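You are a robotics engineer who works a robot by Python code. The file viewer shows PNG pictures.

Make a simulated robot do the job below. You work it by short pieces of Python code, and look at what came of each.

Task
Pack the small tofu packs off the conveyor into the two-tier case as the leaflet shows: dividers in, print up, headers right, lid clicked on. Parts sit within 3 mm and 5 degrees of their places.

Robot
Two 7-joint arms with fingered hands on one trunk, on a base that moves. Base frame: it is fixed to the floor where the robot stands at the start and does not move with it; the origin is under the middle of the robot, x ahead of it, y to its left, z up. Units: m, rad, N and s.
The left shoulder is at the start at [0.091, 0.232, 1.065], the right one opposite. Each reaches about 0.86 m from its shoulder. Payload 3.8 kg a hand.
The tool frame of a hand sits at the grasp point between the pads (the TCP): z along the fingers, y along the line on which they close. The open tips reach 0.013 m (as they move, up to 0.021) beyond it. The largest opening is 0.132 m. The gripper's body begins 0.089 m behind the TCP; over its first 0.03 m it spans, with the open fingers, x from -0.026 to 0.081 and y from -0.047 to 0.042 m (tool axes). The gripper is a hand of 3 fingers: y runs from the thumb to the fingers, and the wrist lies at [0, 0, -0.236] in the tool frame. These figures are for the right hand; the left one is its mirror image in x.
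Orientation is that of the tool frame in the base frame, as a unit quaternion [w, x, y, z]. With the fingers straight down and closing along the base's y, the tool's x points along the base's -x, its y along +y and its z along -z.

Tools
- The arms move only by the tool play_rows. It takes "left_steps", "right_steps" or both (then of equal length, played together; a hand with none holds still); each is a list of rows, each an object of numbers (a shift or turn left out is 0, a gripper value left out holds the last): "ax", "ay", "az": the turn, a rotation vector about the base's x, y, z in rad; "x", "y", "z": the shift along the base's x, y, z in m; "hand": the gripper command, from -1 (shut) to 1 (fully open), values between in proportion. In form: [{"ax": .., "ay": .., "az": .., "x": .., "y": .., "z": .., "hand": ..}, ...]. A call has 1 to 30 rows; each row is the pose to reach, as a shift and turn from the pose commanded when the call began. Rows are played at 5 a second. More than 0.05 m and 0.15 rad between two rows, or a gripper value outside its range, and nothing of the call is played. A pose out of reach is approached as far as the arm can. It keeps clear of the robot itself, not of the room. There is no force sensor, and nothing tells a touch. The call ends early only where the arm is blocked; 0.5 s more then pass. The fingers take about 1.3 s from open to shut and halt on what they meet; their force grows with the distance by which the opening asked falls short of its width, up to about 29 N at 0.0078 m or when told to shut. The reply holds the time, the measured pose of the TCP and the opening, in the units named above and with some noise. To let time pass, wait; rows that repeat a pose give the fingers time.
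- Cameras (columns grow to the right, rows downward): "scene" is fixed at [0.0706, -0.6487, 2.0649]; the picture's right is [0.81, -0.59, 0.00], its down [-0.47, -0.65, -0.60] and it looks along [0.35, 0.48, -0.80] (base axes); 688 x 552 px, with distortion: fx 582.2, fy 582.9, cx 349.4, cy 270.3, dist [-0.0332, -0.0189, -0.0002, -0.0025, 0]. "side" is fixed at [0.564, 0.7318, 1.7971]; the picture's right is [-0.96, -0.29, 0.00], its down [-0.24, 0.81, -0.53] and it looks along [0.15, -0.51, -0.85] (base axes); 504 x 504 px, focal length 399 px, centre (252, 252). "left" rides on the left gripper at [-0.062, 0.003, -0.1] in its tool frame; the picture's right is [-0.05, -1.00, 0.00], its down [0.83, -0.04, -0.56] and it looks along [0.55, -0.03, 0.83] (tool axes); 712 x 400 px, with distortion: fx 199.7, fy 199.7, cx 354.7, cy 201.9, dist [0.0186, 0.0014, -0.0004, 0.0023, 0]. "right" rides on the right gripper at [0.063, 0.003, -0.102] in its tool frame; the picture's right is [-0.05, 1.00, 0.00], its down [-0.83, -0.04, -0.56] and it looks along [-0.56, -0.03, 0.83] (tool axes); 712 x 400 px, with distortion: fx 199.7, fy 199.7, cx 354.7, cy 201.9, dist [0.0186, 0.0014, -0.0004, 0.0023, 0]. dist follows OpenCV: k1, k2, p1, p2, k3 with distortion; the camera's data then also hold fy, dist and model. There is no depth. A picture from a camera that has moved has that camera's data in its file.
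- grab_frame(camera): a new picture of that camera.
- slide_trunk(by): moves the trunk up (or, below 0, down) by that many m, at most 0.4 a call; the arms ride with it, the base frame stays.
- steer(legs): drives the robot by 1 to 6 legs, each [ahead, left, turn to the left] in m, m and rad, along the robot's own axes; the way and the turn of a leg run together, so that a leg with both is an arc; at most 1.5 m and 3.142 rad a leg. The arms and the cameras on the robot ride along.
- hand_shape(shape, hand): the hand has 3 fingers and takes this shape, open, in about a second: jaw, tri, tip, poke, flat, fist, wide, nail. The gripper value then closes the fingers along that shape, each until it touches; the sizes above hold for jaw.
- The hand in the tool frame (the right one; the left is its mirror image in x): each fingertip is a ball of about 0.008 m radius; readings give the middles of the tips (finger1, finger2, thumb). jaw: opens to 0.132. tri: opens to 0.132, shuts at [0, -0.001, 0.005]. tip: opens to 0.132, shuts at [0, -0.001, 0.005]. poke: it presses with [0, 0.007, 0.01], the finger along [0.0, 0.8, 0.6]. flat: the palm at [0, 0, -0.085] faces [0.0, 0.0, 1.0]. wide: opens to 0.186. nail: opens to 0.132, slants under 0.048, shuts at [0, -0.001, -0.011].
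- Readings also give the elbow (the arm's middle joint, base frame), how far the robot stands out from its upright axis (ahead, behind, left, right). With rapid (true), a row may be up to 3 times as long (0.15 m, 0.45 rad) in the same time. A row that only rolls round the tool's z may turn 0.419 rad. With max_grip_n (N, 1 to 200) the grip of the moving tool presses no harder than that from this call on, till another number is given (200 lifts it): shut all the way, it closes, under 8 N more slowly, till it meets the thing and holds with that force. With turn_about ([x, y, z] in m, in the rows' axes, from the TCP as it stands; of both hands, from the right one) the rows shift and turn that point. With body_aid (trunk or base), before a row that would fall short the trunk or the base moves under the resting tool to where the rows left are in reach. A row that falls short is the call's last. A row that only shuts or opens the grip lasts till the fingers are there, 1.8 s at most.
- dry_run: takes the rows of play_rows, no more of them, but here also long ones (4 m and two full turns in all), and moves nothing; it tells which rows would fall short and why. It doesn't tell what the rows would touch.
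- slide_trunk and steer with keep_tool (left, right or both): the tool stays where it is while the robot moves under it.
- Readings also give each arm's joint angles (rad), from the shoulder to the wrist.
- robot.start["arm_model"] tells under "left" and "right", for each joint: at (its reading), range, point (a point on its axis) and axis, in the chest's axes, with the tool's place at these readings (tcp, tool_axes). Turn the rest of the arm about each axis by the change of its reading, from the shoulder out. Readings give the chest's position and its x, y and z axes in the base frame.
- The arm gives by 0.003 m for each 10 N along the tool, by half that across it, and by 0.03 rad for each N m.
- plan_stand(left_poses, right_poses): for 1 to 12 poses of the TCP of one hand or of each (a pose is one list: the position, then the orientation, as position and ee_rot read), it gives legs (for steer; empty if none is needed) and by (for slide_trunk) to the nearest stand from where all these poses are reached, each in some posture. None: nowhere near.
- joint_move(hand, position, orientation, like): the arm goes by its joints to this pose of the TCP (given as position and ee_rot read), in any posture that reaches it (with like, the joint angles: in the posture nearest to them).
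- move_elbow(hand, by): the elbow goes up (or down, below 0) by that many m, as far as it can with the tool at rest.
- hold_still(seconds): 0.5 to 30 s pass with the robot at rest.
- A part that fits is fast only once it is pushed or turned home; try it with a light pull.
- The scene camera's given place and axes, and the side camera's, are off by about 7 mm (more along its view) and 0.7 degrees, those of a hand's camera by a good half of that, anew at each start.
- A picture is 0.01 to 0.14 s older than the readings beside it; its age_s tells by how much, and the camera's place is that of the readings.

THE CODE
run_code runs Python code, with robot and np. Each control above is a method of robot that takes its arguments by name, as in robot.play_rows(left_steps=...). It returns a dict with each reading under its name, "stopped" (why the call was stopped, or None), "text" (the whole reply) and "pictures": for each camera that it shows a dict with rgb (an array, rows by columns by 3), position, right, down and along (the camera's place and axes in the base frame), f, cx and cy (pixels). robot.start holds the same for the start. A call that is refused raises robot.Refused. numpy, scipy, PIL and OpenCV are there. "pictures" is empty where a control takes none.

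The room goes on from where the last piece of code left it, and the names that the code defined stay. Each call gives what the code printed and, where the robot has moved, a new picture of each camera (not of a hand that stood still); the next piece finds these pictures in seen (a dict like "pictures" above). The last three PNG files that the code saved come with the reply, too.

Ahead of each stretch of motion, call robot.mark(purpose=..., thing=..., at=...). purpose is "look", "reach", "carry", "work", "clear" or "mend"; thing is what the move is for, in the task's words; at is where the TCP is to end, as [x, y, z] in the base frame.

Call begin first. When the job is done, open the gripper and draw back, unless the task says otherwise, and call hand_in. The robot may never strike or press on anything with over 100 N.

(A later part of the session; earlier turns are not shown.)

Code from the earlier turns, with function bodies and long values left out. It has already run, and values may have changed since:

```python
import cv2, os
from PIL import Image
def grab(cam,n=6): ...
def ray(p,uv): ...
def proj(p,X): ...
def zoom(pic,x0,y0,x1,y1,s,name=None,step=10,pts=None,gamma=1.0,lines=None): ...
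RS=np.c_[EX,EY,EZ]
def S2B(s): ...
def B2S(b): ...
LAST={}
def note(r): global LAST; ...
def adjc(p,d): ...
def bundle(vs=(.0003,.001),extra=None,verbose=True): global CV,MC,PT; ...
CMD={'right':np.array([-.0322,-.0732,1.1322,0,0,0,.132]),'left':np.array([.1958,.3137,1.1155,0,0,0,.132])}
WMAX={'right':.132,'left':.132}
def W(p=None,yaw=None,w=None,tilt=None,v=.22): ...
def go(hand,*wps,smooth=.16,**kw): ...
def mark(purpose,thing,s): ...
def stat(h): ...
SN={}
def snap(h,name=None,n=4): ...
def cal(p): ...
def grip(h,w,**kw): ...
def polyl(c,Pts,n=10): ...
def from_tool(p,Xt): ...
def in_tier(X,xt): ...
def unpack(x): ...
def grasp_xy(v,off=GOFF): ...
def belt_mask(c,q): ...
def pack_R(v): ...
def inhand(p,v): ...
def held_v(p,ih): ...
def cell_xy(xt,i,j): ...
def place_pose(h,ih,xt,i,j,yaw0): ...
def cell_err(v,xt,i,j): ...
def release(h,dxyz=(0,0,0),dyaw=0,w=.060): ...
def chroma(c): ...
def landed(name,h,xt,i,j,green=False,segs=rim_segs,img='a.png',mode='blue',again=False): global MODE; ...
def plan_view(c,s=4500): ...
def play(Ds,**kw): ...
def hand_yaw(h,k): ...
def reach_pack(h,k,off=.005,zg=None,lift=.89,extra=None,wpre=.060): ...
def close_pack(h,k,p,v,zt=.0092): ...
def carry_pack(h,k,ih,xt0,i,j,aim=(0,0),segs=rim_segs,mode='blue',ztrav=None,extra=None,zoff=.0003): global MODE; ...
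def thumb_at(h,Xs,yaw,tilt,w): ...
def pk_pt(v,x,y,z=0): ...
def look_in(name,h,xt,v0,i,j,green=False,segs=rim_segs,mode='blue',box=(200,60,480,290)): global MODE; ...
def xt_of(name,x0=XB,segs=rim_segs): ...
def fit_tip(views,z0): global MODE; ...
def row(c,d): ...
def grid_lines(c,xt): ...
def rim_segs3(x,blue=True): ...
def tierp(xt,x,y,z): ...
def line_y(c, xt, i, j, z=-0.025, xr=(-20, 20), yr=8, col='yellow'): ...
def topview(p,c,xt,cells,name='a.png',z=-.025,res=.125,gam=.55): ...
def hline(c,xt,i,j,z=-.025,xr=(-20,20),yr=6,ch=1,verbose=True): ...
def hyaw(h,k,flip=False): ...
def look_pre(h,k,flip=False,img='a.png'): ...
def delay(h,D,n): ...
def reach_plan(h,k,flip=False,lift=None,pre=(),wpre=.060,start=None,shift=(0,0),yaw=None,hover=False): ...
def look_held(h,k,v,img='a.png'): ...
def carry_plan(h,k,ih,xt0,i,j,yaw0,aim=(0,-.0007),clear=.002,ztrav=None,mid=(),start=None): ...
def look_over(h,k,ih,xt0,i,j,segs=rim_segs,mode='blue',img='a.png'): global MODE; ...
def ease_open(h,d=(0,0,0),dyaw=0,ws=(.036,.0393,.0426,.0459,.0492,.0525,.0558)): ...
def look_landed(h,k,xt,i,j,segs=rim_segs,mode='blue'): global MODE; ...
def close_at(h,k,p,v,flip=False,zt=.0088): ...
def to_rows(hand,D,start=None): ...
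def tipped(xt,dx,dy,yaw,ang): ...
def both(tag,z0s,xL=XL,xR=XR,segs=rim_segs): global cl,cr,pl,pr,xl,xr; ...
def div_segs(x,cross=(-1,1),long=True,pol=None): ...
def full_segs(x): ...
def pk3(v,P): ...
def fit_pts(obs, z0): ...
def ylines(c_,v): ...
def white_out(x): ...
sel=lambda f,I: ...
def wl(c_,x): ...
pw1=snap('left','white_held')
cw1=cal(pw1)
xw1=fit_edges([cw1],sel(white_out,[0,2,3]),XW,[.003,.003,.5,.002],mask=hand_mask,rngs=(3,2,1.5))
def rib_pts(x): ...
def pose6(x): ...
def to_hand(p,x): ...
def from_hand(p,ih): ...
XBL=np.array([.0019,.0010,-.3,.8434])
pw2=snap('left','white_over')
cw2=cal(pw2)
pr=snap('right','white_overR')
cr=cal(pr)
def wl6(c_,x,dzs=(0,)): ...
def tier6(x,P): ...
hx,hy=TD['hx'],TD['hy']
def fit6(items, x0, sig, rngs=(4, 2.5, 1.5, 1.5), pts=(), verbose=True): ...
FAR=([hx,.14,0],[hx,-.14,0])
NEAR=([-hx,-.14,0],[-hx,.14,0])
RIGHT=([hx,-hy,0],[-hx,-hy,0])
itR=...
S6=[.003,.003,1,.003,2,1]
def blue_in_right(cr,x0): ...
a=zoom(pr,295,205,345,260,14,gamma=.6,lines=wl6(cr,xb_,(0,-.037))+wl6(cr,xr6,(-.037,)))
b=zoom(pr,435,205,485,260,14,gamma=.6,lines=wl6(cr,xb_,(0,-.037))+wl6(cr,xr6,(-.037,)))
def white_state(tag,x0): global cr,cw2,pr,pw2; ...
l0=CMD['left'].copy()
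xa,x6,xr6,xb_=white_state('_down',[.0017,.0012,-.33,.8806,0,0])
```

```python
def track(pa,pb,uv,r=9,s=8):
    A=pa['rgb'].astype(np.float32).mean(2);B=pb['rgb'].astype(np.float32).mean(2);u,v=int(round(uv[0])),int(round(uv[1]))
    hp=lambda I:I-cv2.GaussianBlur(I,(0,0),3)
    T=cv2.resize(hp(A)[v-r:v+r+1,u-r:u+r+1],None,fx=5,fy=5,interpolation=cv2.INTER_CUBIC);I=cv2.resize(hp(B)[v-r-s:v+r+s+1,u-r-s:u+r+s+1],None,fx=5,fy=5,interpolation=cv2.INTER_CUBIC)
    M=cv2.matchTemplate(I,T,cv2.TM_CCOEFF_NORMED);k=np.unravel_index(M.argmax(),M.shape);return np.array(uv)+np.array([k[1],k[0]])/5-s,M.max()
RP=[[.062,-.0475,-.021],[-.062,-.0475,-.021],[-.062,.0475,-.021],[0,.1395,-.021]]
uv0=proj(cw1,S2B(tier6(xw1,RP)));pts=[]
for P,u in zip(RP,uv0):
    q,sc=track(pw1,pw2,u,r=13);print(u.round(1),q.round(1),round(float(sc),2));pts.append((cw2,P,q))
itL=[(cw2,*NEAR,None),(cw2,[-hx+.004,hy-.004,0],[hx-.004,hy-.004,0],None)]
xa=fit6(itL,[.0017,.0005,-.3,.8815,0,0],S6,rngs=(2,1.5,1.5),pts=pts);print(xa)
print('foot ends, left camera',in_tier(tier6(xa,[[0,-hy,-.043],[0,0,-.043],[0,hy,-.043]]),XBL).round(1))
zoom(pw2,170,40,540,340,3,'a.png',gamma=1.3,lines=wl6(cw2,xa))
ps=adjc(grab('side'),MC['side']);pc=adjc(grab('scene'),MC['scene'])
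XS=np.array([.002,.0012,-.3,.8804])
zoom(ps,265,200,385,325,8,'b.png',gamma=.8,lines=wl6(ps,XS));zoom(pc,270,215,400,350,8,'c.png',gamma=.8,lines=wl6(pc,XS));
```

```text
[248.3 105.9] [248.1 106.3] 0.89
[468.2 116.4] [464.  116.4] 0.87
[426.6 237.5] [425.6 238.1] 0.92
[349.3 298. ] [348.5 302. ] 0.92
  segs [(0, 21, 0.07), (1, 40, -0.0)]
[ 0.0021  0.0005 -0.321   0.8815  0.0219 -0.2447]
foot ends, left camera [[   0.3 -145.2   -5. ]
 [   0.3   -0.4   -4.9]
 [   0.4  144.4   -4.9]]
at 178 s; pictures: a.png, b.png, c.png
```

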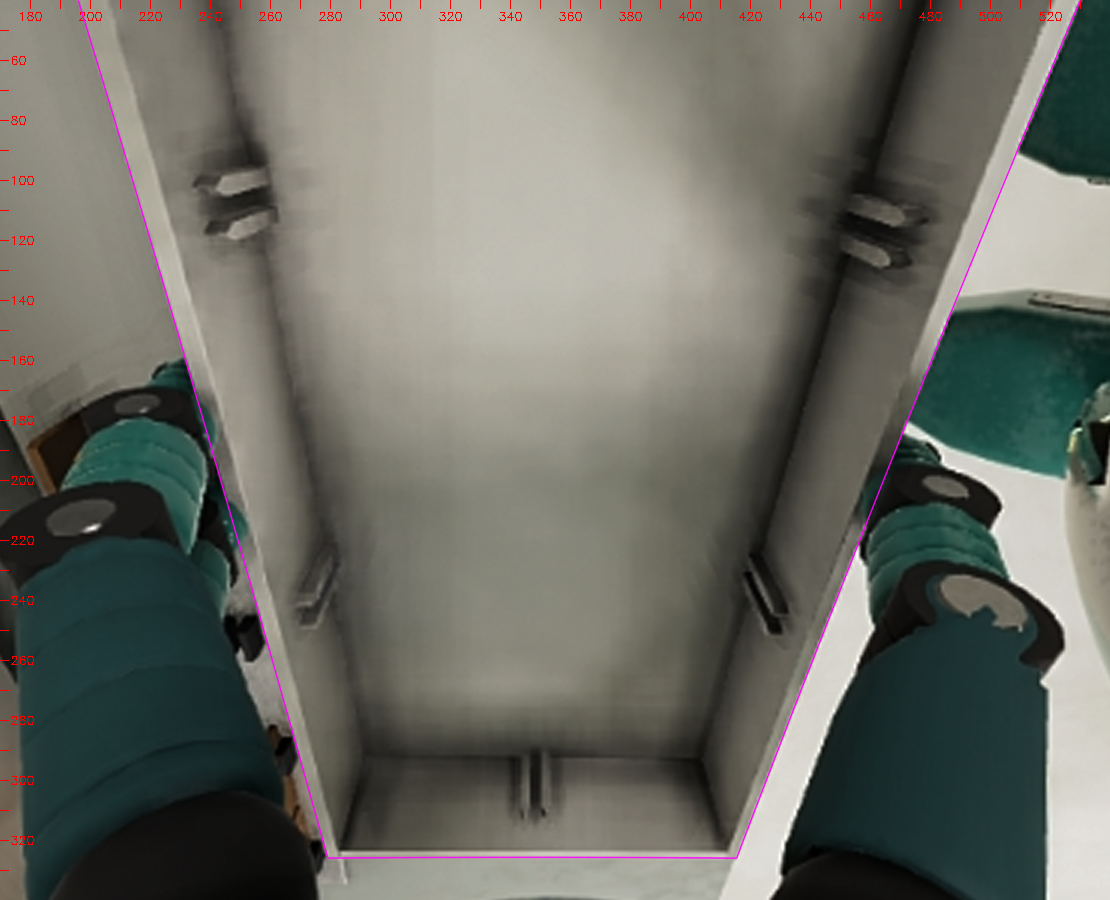

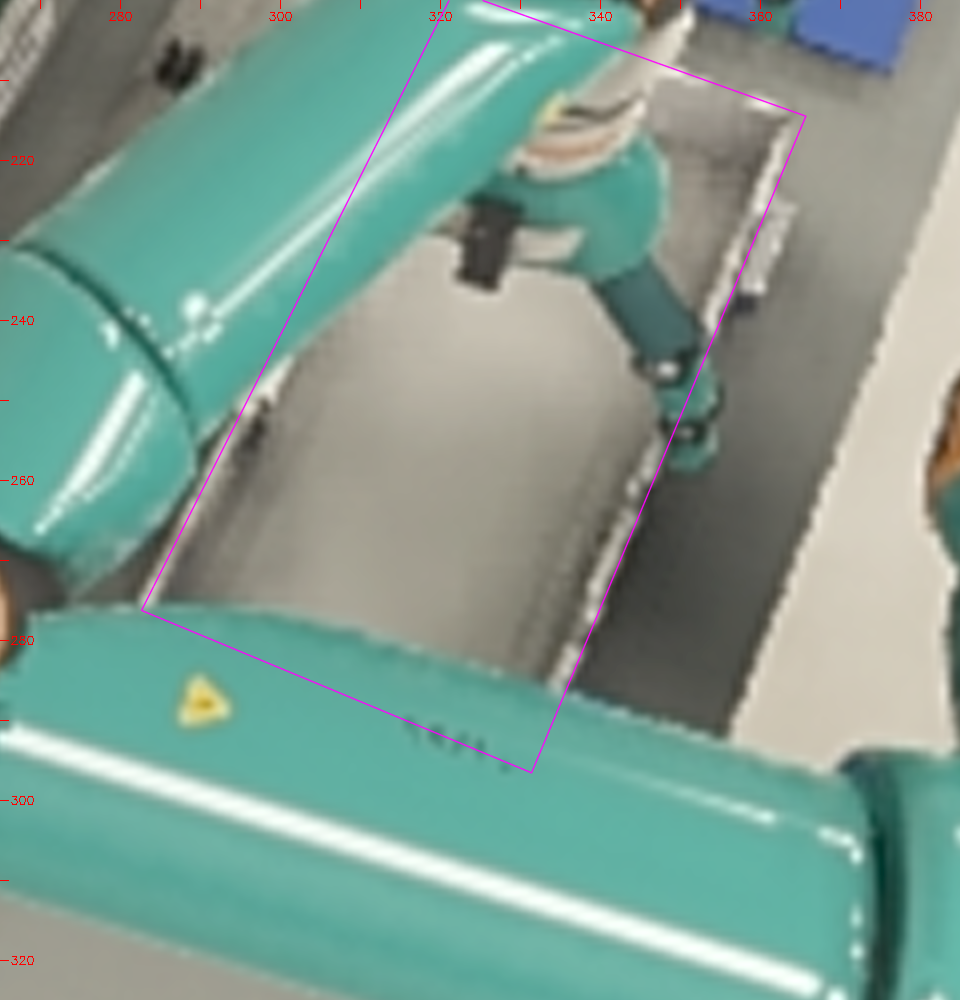

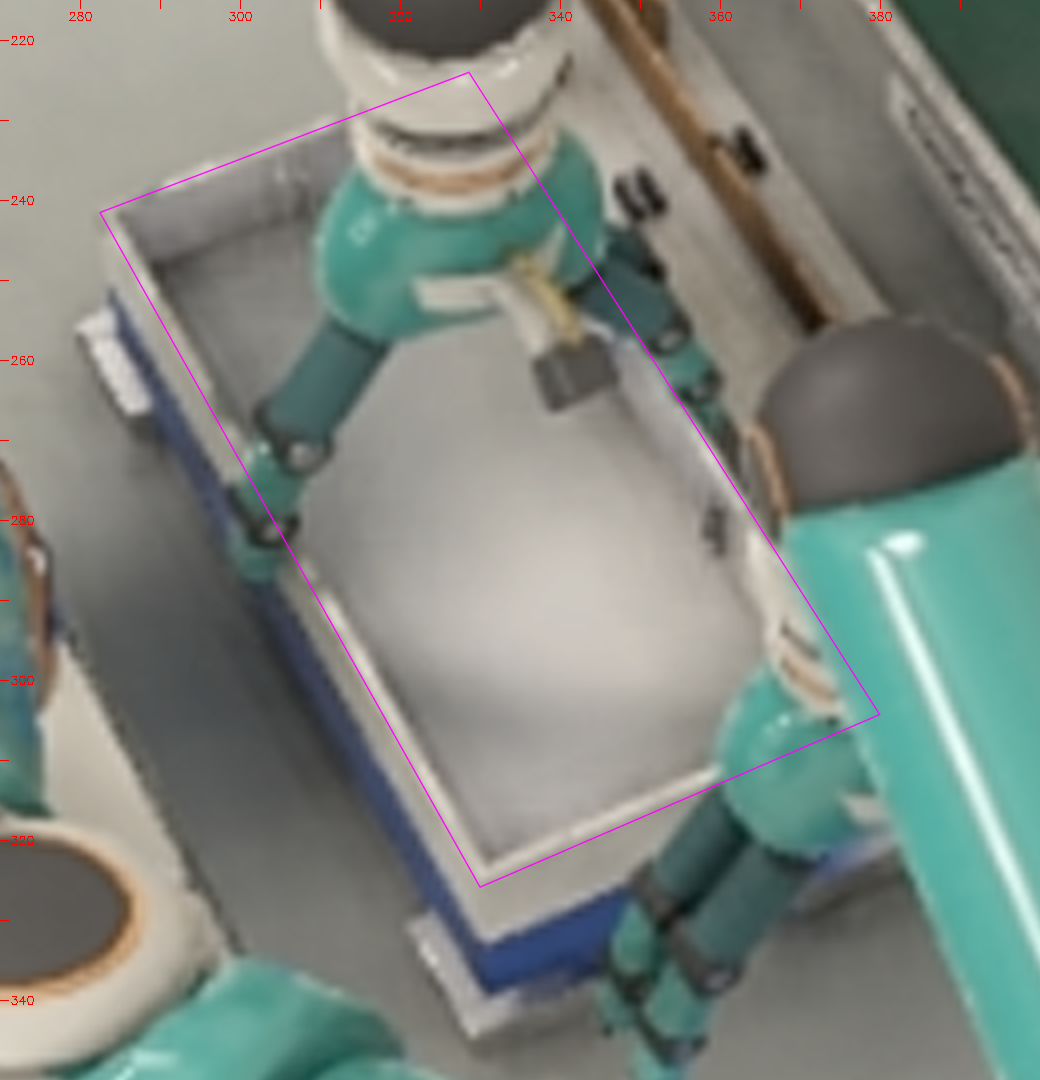

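```python
pr_a=pr;l0=CMD['left'].copy();mark('work','white tier',l0[:3]-[0,0,.0045])
go('left',W(l0[:3]+[0,0,-.0045],v=.01),smooth=.08,max_grip_n=30);stat('left')
pr=snap('right','whiteR_press');cr=cal(pr);pw3=snap('left','white_press');cw3=cal(pw3)
ims=[zoom(p_,298,225,478,290,7,gamma=.8) for p_ in(SN['whiteR_lev'],pr_a,pr)]
Image.fromarray(np.vstack(ims)).save('a.png')
for p_ in(SN['whiteR_lev'],pr_a,pr):print(p_['rgb'][232:248,355:375].mean(1)[:,[0,2]].round().astype(int).T, p_['rgb'][272:290,355:375].mean(1)[:,0].round().astype(int))
```

```text
t 178.6 left cmd [  0.003    0.0028   0.8665 -90.4053  -2.       1.       0.118 ] err mm [-0.1 -1.1  6. ] deg [ 0.14 -0.    0.07] w 0.125 
  tips [[-0.0118, 0.0727, 0.0044], [0.0116, 0.0721, 0.0031], [-0.0003, -0.075, 0.0022]] q [2.068, 0.747, -1.187, 2.206, -1.415, 1.59, -1.222] chest z 1.0489
snap whiteR_press read [ 0.3 -0.7 -0.4] [-0.15 -0.17  0.08] cam [-0.9 -0.1  0.3] [-0.02 -0.02 -0.02]
snap white_press read [-0.1 -1.1  6. ] [ 0.14 -0.    0.07] cam [-1.  -1.8  7.5] [0.1  0.02 0.05]
[[ 29  29  29  29  30  34   9  11  15   8  22   5   9  95 145 141]
 [ 93  92  93  93  93  91  55  47  43  28  32  11   9  88 133 126]] [143 143 144 144 145 145 144 145 145 145 146 147 146 152 192 196 195 188]
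[[ 30  30  30  30  31  35  12 113 150 146 117 149 146 146 146 146]
 [ 95  96  96  96  95  87  39 114 138 130 100 132 129 129 129 129]] [146 147 147 147 145 186 203 202 196 190 192 193 195 198 200 203 205 207]
[[ 28  28  28  28  29  32  14  90 144 139 107 140 138 137 137 138]
 [ 90  89  90  90  89  83  43  94 132 124  91 125 122 121 122 122]] [138 138 139 139 137 161 188 186 184 181 182 183 185 187 190 192 195 196]
at 179 s; pictures: scene, side, a.png
```

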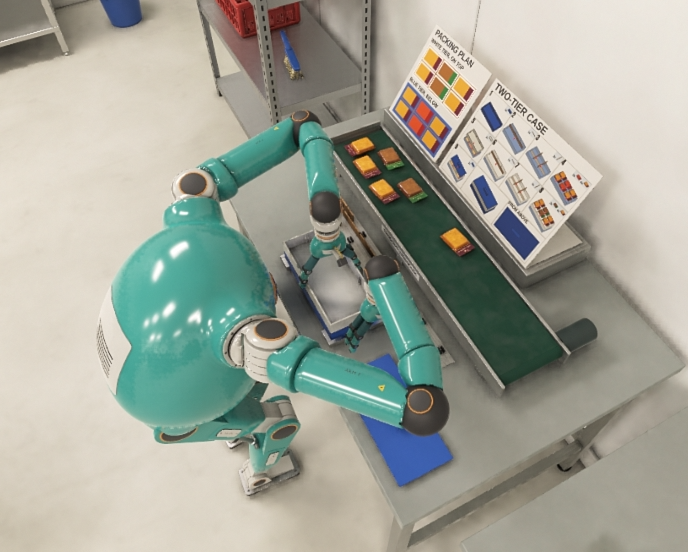

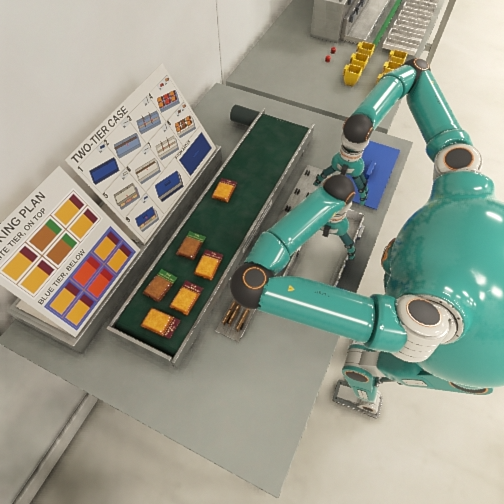

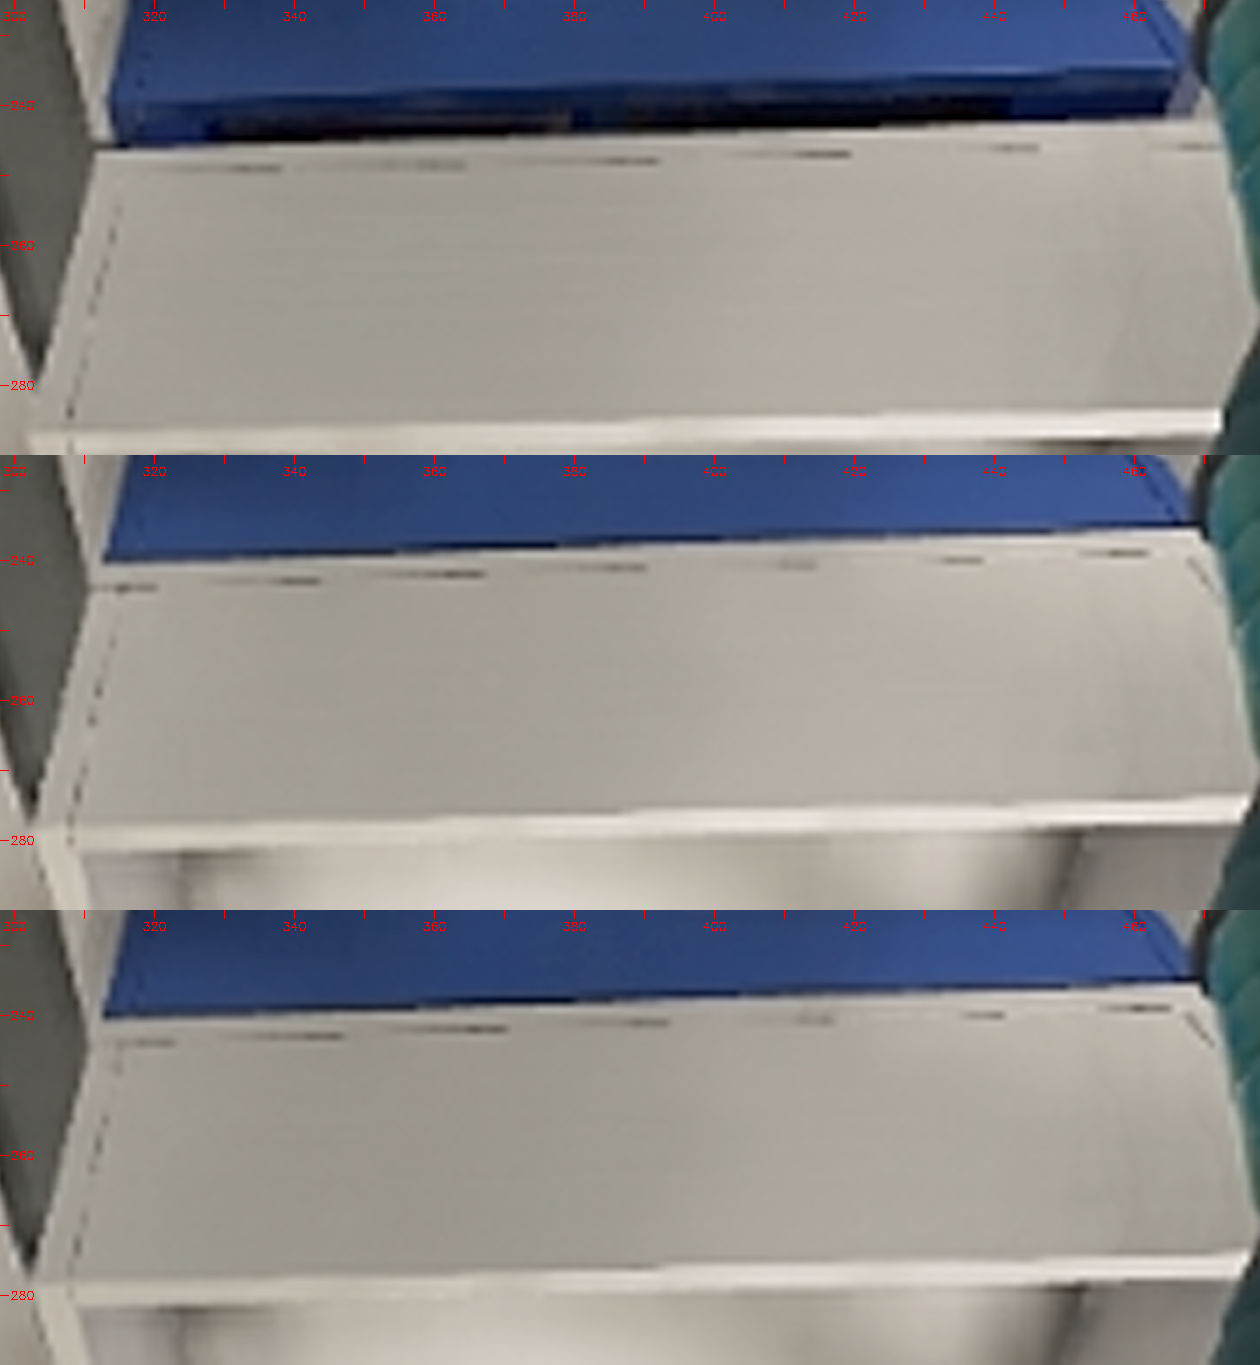

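```python
l0=CMD['left'].copy();mark('clear','white tier',l0[:3]+[0,0,.05])
D=np.array([row(l0,(0,0,3)),row(l0,(0,0,5.8)),row(l0,(0,0,5.8))]);D[2,6]=.165
play({'left':D});stat('left')
pr=snap('right','whiteR_free');cr=cal(pr);print(pr['rgb'][232:248,355:375].mean(1)[:,[0,2]].round().astype(int).T, pr['rgb'][272:290,355:375].mean(1)[:,0].round().astype(int))
zoom(SN['white0'],200,0,340,270,4.5,'a.png',gamma=.8);zoom(SN['L12'],260,130,360,350,5,'b.png',gamma=.8);
```

```text
t 180.4 left cmd [  0.003    0.0028   0.8723 -90.4053  -2.       1.       0.165 ] err mm [-0.8 -0.5 -0.4] deg [0.21 0.09 0.07] w 0.1642 
  tips [[-0.0113, 0.0908, -0.0056], [0.0119, 0.0912, -0.0056], [-0.0005, -0.0919, -0.0071]] q [2.068, 0.745, -1.187, 2.21, -1.415, 1.59, -1.216] chest z 1.0488
snap whiteR_free read [ 0.6 -0.6 -0.2] [-0.07 -0.09  0.08] cam [-0.6  0.1  0.5] [-0.03 -0.02 -0.02]
[[ 29  29  28  29  30  33  12 128 140 137 117 141 140 139 140 140]
 [ 92  91  91  91  89  78  32 126 127 121 102 125 124 123 124 124]] [140 140 140 139 139 195 198 198 182 182 184 186 189 192 195 198 200 201]
at 180 s; pictures: scene, left, side, a.png, b.png
```

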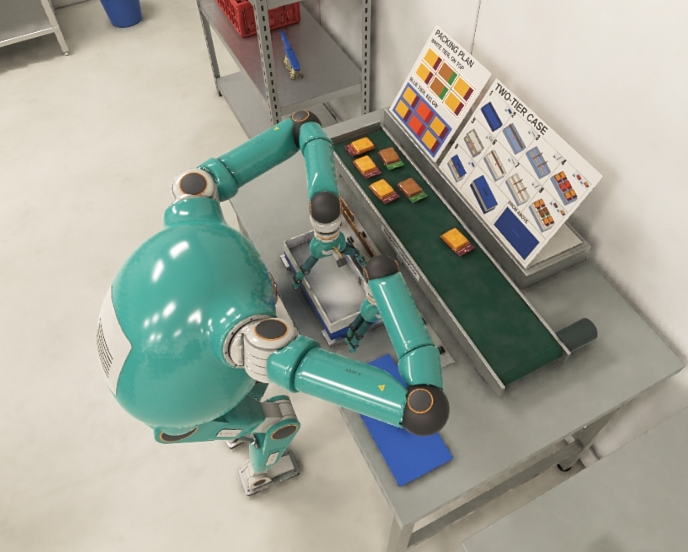

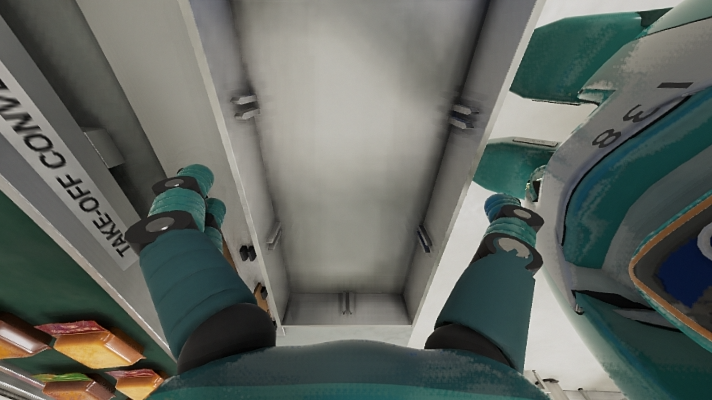

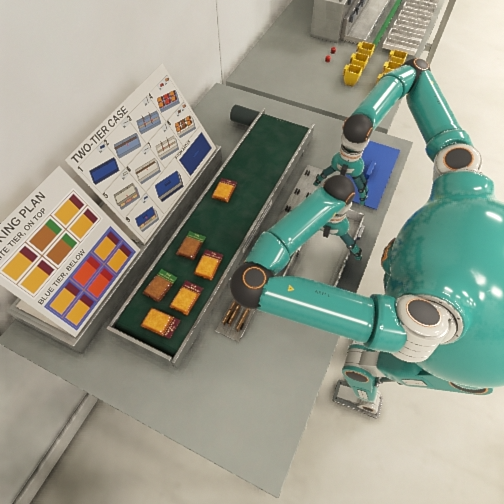

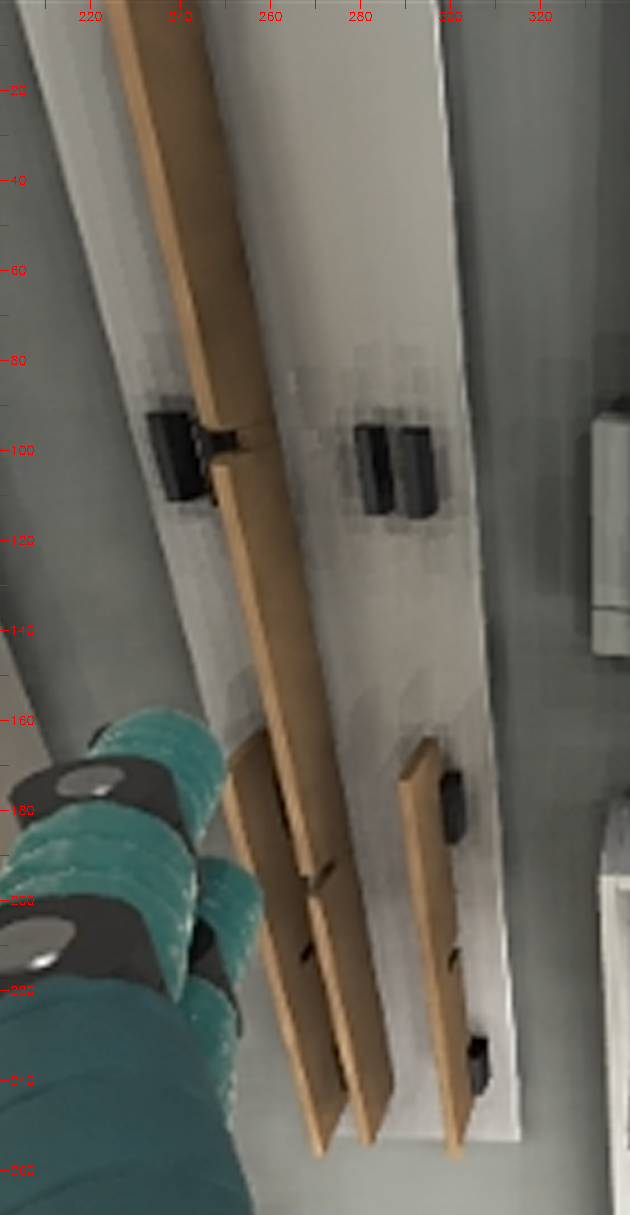

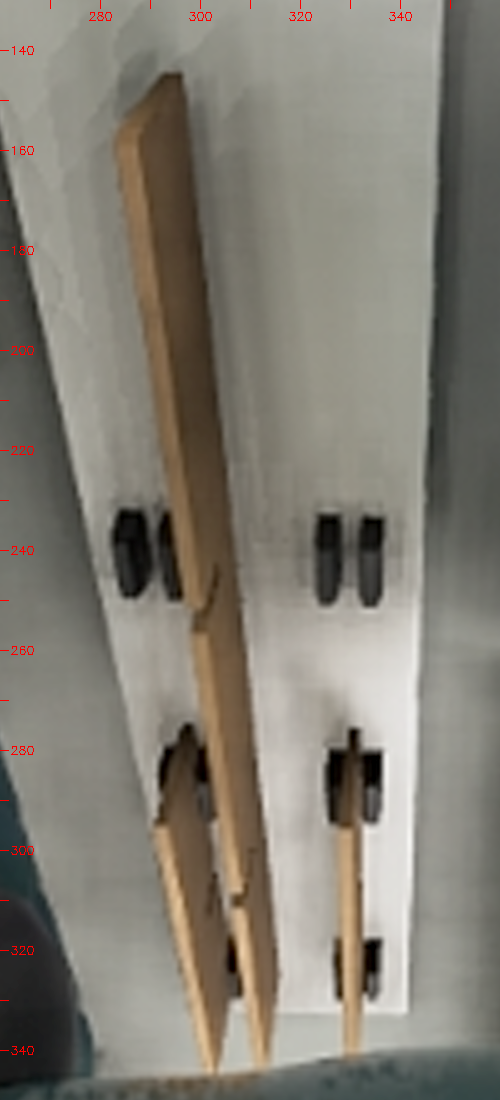

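```python
ORG=np.array([.8,0,-.8]);LL,LC,HP,TP=.2808,.1257,.0255,.003
def plate_items(c_,x,L,inner=True,skip=()):
    t,Rm=pose6(x);cam=(B2S(c_['position'])-t)@Rm;h=np.array([TP/2,L/2,HP/2]);c0=np.array([0,0,-HP/2]);it=[]
    vis=lambda ax,s:(cam[ax]-c0[ax])*s>h[ax]
    for ax in range(3):
        b,d=[k for k in range(3) if k!=ax]
        for sb in(-1,1):
            for sd in(-1,1):
                n=int(vis(b,sb))+int(vis(d,sd))
                if n==0 or ax==0 or (n==2 and not inner):continue
                A=c0.copy();A[b]+=sb*h[b];A[d]+=sd*h[d];B=A.copy();A[ax]-=h[ax]*.95;B[ax]+=h[ax]*.95
                if ax==1 and 'bottom' in skip and A[2]<-.01:continue
                if n==1:
                    M=(A+B)/2;Cc=c0.copy();Cc[ax]=M[ax];dv=(B-A)*1e-3
                    if ax==1:M[1]=Cc[1]=np.clip(cam[1]+.05*np.sign(c_['along']@RS@Rm[:,1]),-h[1],h[1])
                    u=proj(c_,S2B(tier6(x,[M,M+dv,Cc])));tv=u[1]-u[0];sg=np.sign(np.array([-tv[1],tv[0]])@(u[2]-u[0]));it.append((c_,A,B,ORG*sg))
                else:it.append((c_,A,B,None))
    return it
def plate_lines(c_,x,L): return sum([polyl(c_,list(tier6(x,[a,b])),30) for _,a,b,_ in plate_items(c_,x,L)],[])
c0_=cal(SN['white0']);c12=cal(SN['L12']);cwp=cal(SN['white_pre'])
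DV={}
for k,x0,L,views in(('long',[.150,.163,0,.831,0,0],LL,(c0_,c12)),('near',[.124,.246,0,.831,0,0],LC,(c0_,cwp)),('far',[.164,.246,0,.831,0,0],LC,(c0_,cwp))):
    it=sum([plate_items(c_,x0,L,inner=False,skip=('bottom',) if k!='long' else ()) for c_ in views],[]);DV[k]=fit6(it,x0,[.003,.003,1,.0007,.05,.5],rngs=(3,2,1.5));print(k,DV[k])
Ls=lambda c_:plate_lines(c_,DV['long'],LL)+plate_lines(c_,DV['near'],LC)+plate_lines(c_,DV['far'],LC)
a=zoom(SN['white0'],200,0,340,270,4,gamma=.8,lines=Ls(c0_));b=zoom(SN['L12'],260,130,360,346,5,gamma=.8,lines=Ls(c12));Image.fromarray(np.hstack([a,b])).save('a.png')
zoom(SN['white_pre'],0,0,220,160,5,'b.png',gamma=.8,lines=Ls(cwp));
```

```text
segs [(0, 36, -0.09), (1, 36, 0.06), (3, 40, -0.09), (4, 36, -0.0), (5, 40, -0.0), (6, 40, 0.09), (7, 40, 0.08)]
long [0.1506 0.166  0.0683 0.8275 0.6894 0.6741]
  segs [(0, 40, 0.09), (1, 40, -0.01), (2, 39, -0.0), (3, 15, -0.08), (5, 39, 0.0)]
near [ 0.1229  0.2448 -1.0399  0.8329 -1.434   0.6927]
  segs [(0, 21, -0.0), (1, 30, -0.0), (2, 6, -0.05), (3, 8, 0.01), (5, 40, 0.07)]
far [ 0.1632  0.2445 -0.5669  0.8317  0.0104  0.4448]
at 180 s; pictures: a.png, b.png
```

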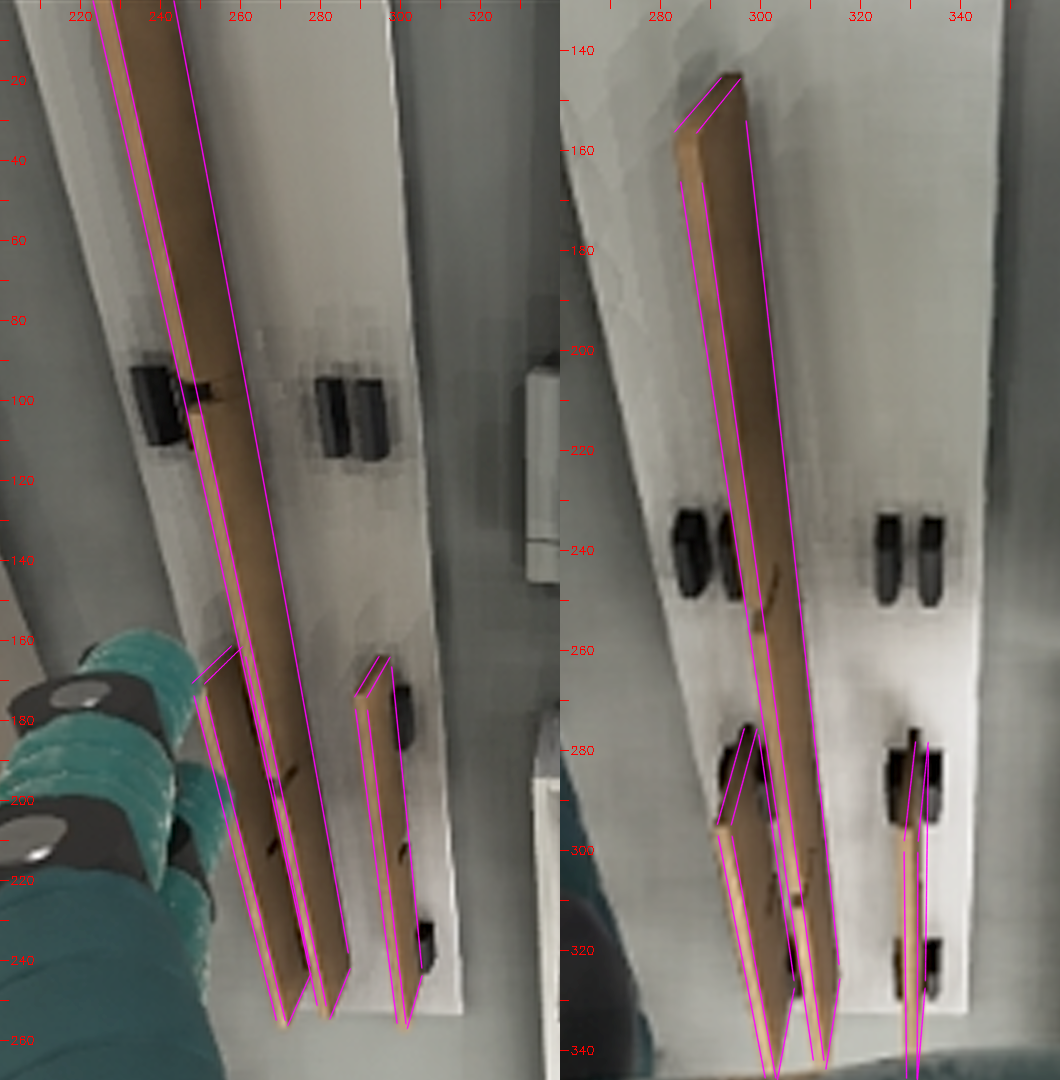

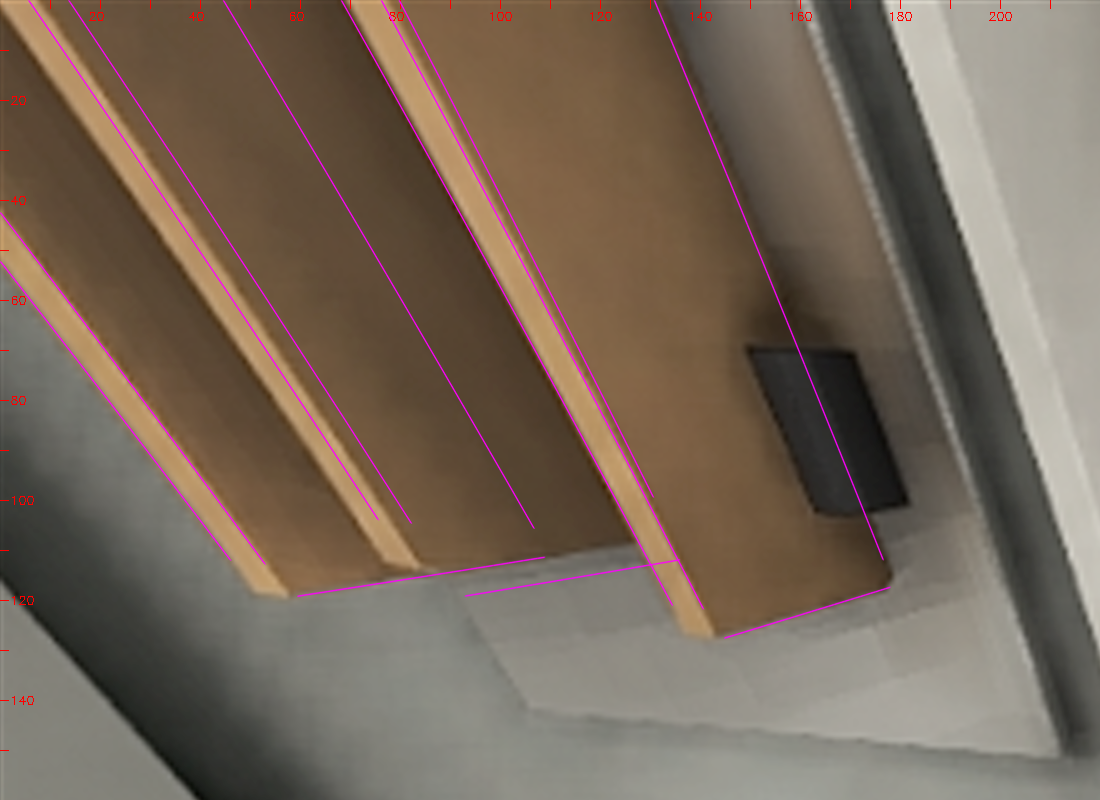

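```python
for k,x0,L,views in(('long',[.150,.163,0,.831,0,0],LL,(c0_,c12)),('near',[.124,.246,0,.831,0,0],LC,(c0_,c12)),('far',[.164,.246,0,.831,0,0],LC,(c0_,c12))):
    it=sum([plate_items(c_,x0,L,inner=False,skip=('bottom',) if k!='long' else ()) for c_ in views],[]);DV[k]=fit6(it,x0,[.003,.003,1,.00003,.005,.05],rngs=(3,2,1.5));print(k,DV[k])
def tool_plane(p,c,uv,x):
    pt,Rt=p['tool'];o=Rt.T@(c['position']-pt);d=ray(c,np.array(uv,float))@Rt;return o+d*((x-o[0])/d[:,:1])
p_=SN['Rx6'];print('w30 thumb',(tool_plane(p_,cal(p_),[[285,198],[213,243]],.0105)*1000).round(1),'finger',(tool_plane(p_,cal(p_),[[432,167],[497,203]],.0225)*1000).round(1))
p_=SN['Y4_held'];print('w46 thumb',(tool_plane(p_,cal(p_),[[272,199],[201,243]],.0105)*1000).round(1),'finger',(tool_plane(p_,cal(p_),[[448,167],[514,208]],.0225)*1000).round(1))
zoom(SN['r25'],100,60,600,400,2.5,'a.png',gamma=.8,step=20);
for nm in ['r%d'%k for k in range(2,24)]:
    p_=SN[nm];print(nm,p_['cmd'],p_['read']['right_gripper_width'])
```

```text
segs [(0, 36, -0.34), (1, 35, -0.2), (3, 40, -0.18), (4, 37, 0.09), (5, 40, 0.09), (6, 40, 0.25), (7, 40, 0.0)]
long [ 0.1492  0.1642 -0.1602  0.831  -0.0001  0.0119]
  segs [(0, 40, -0.18), (1, 40, 0.04), (2, 40, 0.0), (3, 36, 0.25), (4, 32, -0.08), (5, 34, 0.01)]
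near [ 0.1237  0.248  -0.3152  0.831   0.     -1.7514]
  segs [(0, 21, -0.17), (1, 31, -0.08), (2, 7, 0.1), (3, 40, 0.07), (4, 38, 0.16), (5, 31, 0.0)]
far [ 0.164   0.2457 -0.4012  0.831  -0.0003 -0.0157]
w30 thumb [[ 10.5 -31.1 -18.3]
 [ 10.5 -48.4 -46.8]] finger [[ 22.5  36.2 -17.5]
 [ 22.5  46.6 -46.5]]
w46 thumb [[ 10.5 -37.2 -18.7]
 [ 10.5 -52.9 -46.6]] finger [[ 22.5  42.6 -18.3]
 [ 22.5  49.8 -49.4]]
r2 [ 0.1335 -0.0176  0.862  90.      0.      0.      0.022 ] 0.0217
r3 [ 0.1313 -0.0174  0.826  89.6     0.      0.      0.012 ] 0.012
r4 [ 0.1313 -0.0174  0.826  89.6     0.      0.      0.    ] 0.0004
r5 [ 0.002  0.001  0.871 89.9    0.     0.     0.   ] 0.0005
r6 [ 0.0015  0.0016  0.866  89.95    0.      5.7     0.    ] 0.0005
r7 [ 0.002   0.0008  0.857  90.1     0.      5.7     0.    ] 0.0005
r8 [ 0.0017  0.0008  0.8265 90.2     0.      5.7     0.    ] 0.001
r9 [ 0.0017  0.0008  0.8235 90.2     0.      5.7     0.    ] 0.0013
r10 [ 0.0017  0.0008  0.8315 90.2     0.      5.7     0.    ] 0.0011
r11 [ 0.0017  0.0008  0.8265 90.2     0.      5.7     0.    ] 0.0011
r12 [ 0.1213 -0.27    0.8295 89.8     0.      5.7     0.014 ] 0.0138
r13 [-0.0245  0.0482  0.874   0.      5.7     0.      0.    ] 0.0001
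r14 [-0.0224  0.0461  0.8675  0.      6.3     0.      0.    ] 0.0001
r15 [-0.0229  0.0466  0.86    0.      6.3     0.      0.    ] 0.0001
r16 [-0.0228  0.0471  0.8295  0.      6.3     0.      0.    ] 0.0001
r17 [  0.1603  -0.219    0.848  -90.2      0.      -8.       0.012 ] 0.0123
r18 [-0.0249 -0.0479  0.869   0.      6.3     0.      0.    ] 0.0
r19 [-0.025  -0.05    0.8612  0.      6.3     0.      0.    ] 0.0
r20 [-0.0252 -0.0498  0.8295  0.      6.3     0.      0.    ] 0.0021
r21 [-0.0252 -0.0495  0.875   0.      6.3     0.      0.03  ] 0.0335
r22 [-0.0218 -0.045   0.8528 -0.6     5.5    15.9     0.013 ] 0.0139
r23 [-0.025  -0.0462  0.8695 -0.2     6.      0.      0.    ] 0.0006
at 180 s; pictures: a.png
```

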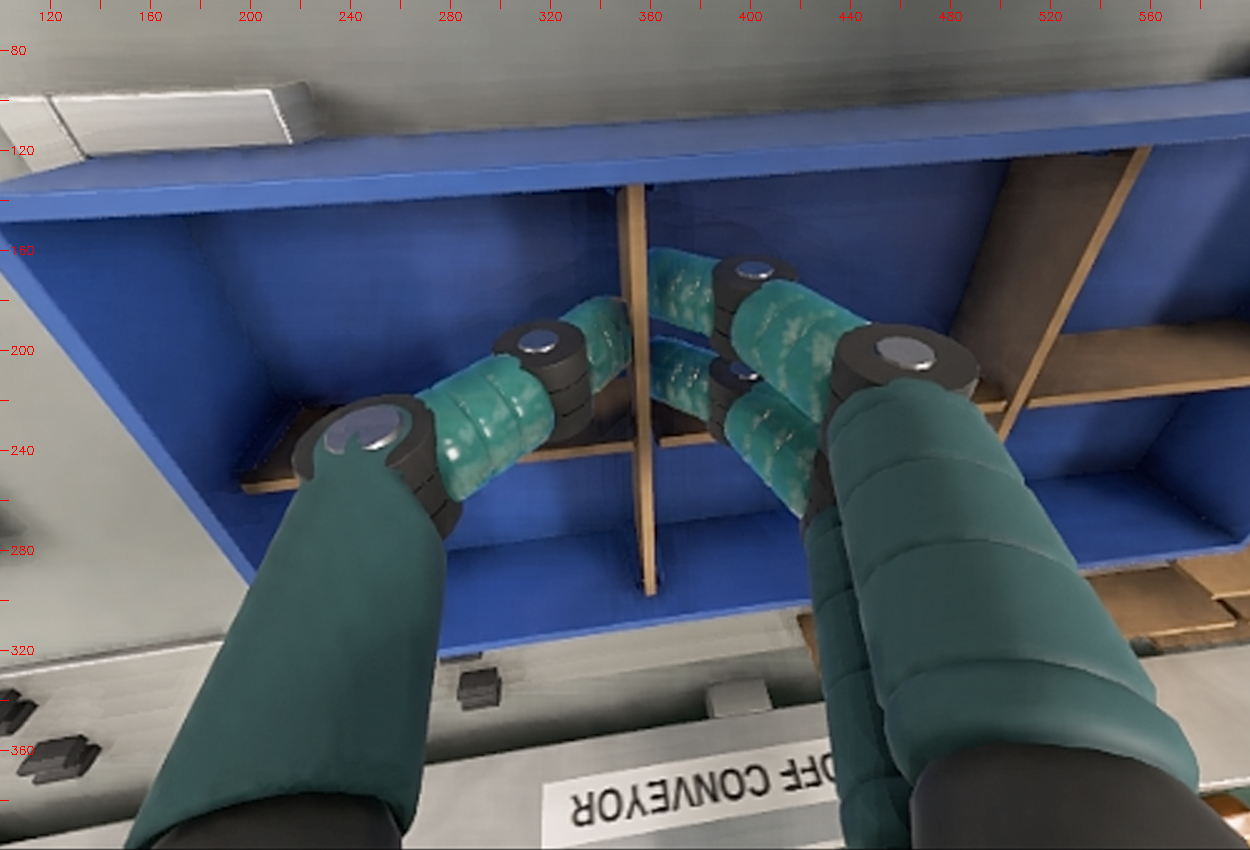

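```python
l0=CMD['left'].copy();g=np.array([.1492-.0002,.1555,.827])
mark('clear','white tier',[.02,.03,.918])
go('left',W([l0[0],l0[1],.905],v=.1),W([.02,.03,.918],tilt=(0,0),v=.15),smooth=.1)
mark('reach','long divider',g)
r=note(robot.hand_shape(shape='jaw',hand='left'));WMAX['left']=.132;CMD['left'][6]=.132
go('left',W([.125,.135,.915],yaw=-90.15,w=.04,tilt=(0,-4)),W([g[0],g[1],.87],w=.016,tilt=(0,-5.7),v=.15),W(g,v=.08));stat('left')
p=snap('left','long_pre');c=cal(p)
x=fit6(plate_items(c,DV['long'],LL,inner=False),DV['long'],[.003,.002,1,.0003,.02,.3],rngs=(4,2,1.5));print(x)
print('tips rel. plate',((from_tool(p,LAST['left_fingertips'])-pose6(x)[0])@pose6(x)[1]*1000).round(1))
zoom(p,240,0,480,400,3,'a.png',gamma=.8,lines=plate_lines(c,x,LL));
```

```text
t 185.6 left cmd [  0.149    0.1555   0.827  -90.15     0.      -5.7      0.016 ] err mm [-0.9 -0.7 -1.4] deg [ 0.2  -0.22  0.23] w 0.0152 
  tips [[-0.0118, 0.0104, 0.0035], [0.0122, 0.0102, 0.0025], [-0.0001, -0.0121, 0.0024]] q [1.813, 1.169, -1.176, 2.072, -1.642, 1.548, -1.824] chest z 1.0515
snap long_pre read [-0.9 -0.7 -1.4] [ 0.2  -0.22  0.23] cam [ 0.2 -0.3 -0.2] [ 0.21 -0.16 -0.03]
  segs [(0, 35, 0.03), (1, 34, 0.17), (3, 40, -0.08)]
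[ 0.1484  0.1649 -1.5346  0.831   0.001  -1.4542]
tips rel. plate [[ 11.3 -21.4  -7.6]
 [ 10.4   2.6  -6.5]
 [-11.5 -10.3  -8.2]]
at 186 s; pictures: scene, left, side, a.png
```

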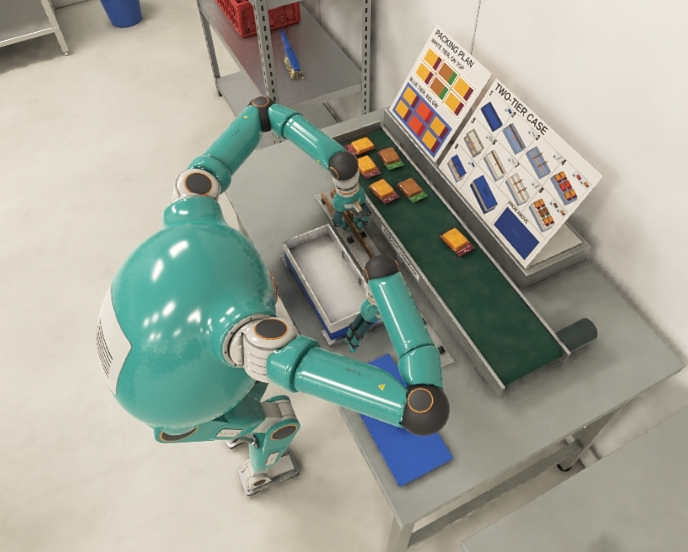

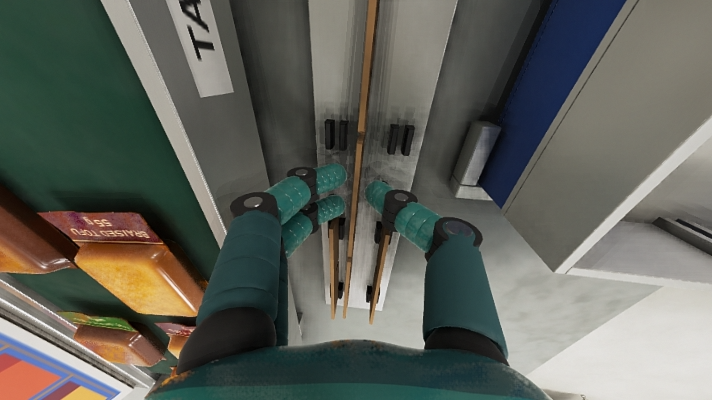

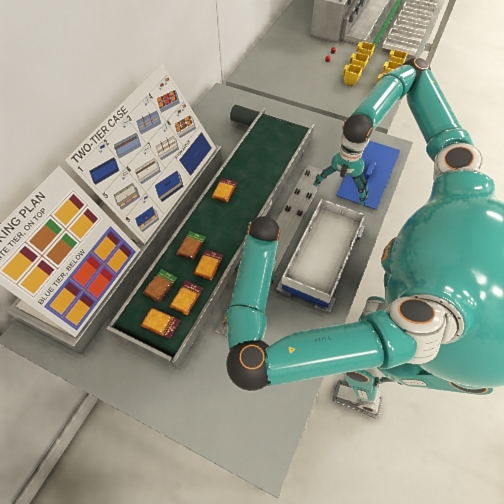

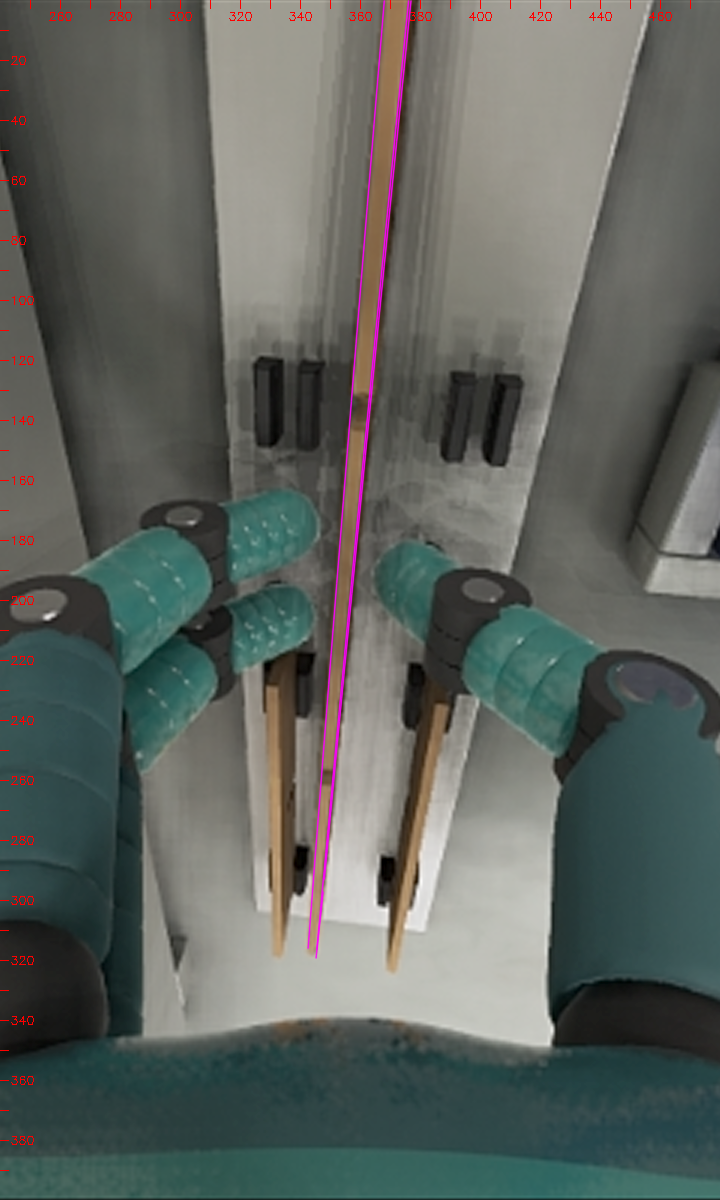

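```python
grip('left',0.,max_grip_n=200);stat('left')
p=snap('left','long_held');c=cal(p)
x=fit6(plate_items(c,x,LL,inner=False),np.r_[x[:2],-.8,x[3],0,0],[.003,.0005,1,.0003,.1,1],rngs=(4,2,1.5));print(x)
print('tips rel. plate',((from_tool(p,LAST['left_fingertips'])-pose6(x)[0])@pose6(x)[1]*1000).round(1))
def notch_pts(x): return tier6(x,[[0,s*.0475+d,0] for s in(-1,1) for d in(-.0019,.0019)]+[[0,LL/2,0]])
zoom(p,300,100,420,340,5,'a.png',gamma=.8,lines=plate_lines(c,x,LL),pts=proj(c,S2B(notch_pts(x))));
```

```text
t 186.8 left cmd [  0.149    0.1555   0.827  -90.15     0.      -5.7      0.    ] err mm [-0.7 -0.2 -1.3] deg [ 0.2  -0.22  0.23] w 0.0 
  tips [[-0.012, 0.0075, 0.0055], [0.0121, 0.0067, 0.0047], [0.0002, -0.0078, 0.0048]] q [1.813, 1.169, -1.176, 2.072, -1.642, 1.548, -1.824] chest z 1.0515
snap long_held read [-0.7 -0.2 -1.3] [ 0.2  -0.22  0.23] cam [ 0.4 -0.1 -0.1] [ 0.22 -0.17  0.  ]
  segs [(0, 30, 0.1), (1, 28, 0.08), (3, 40, -0.09)]
[ 0.1496  0.165  -1.105   0.8311  0.0303 -2.1194]
tips rel. plate [[  7.3 -21.5  -9.8]
 [  6.    2.6  -9. ]
 [ -8.2  -9.6 -10.1]]
at 187 s; pictures: scene, left, side, a.png
```

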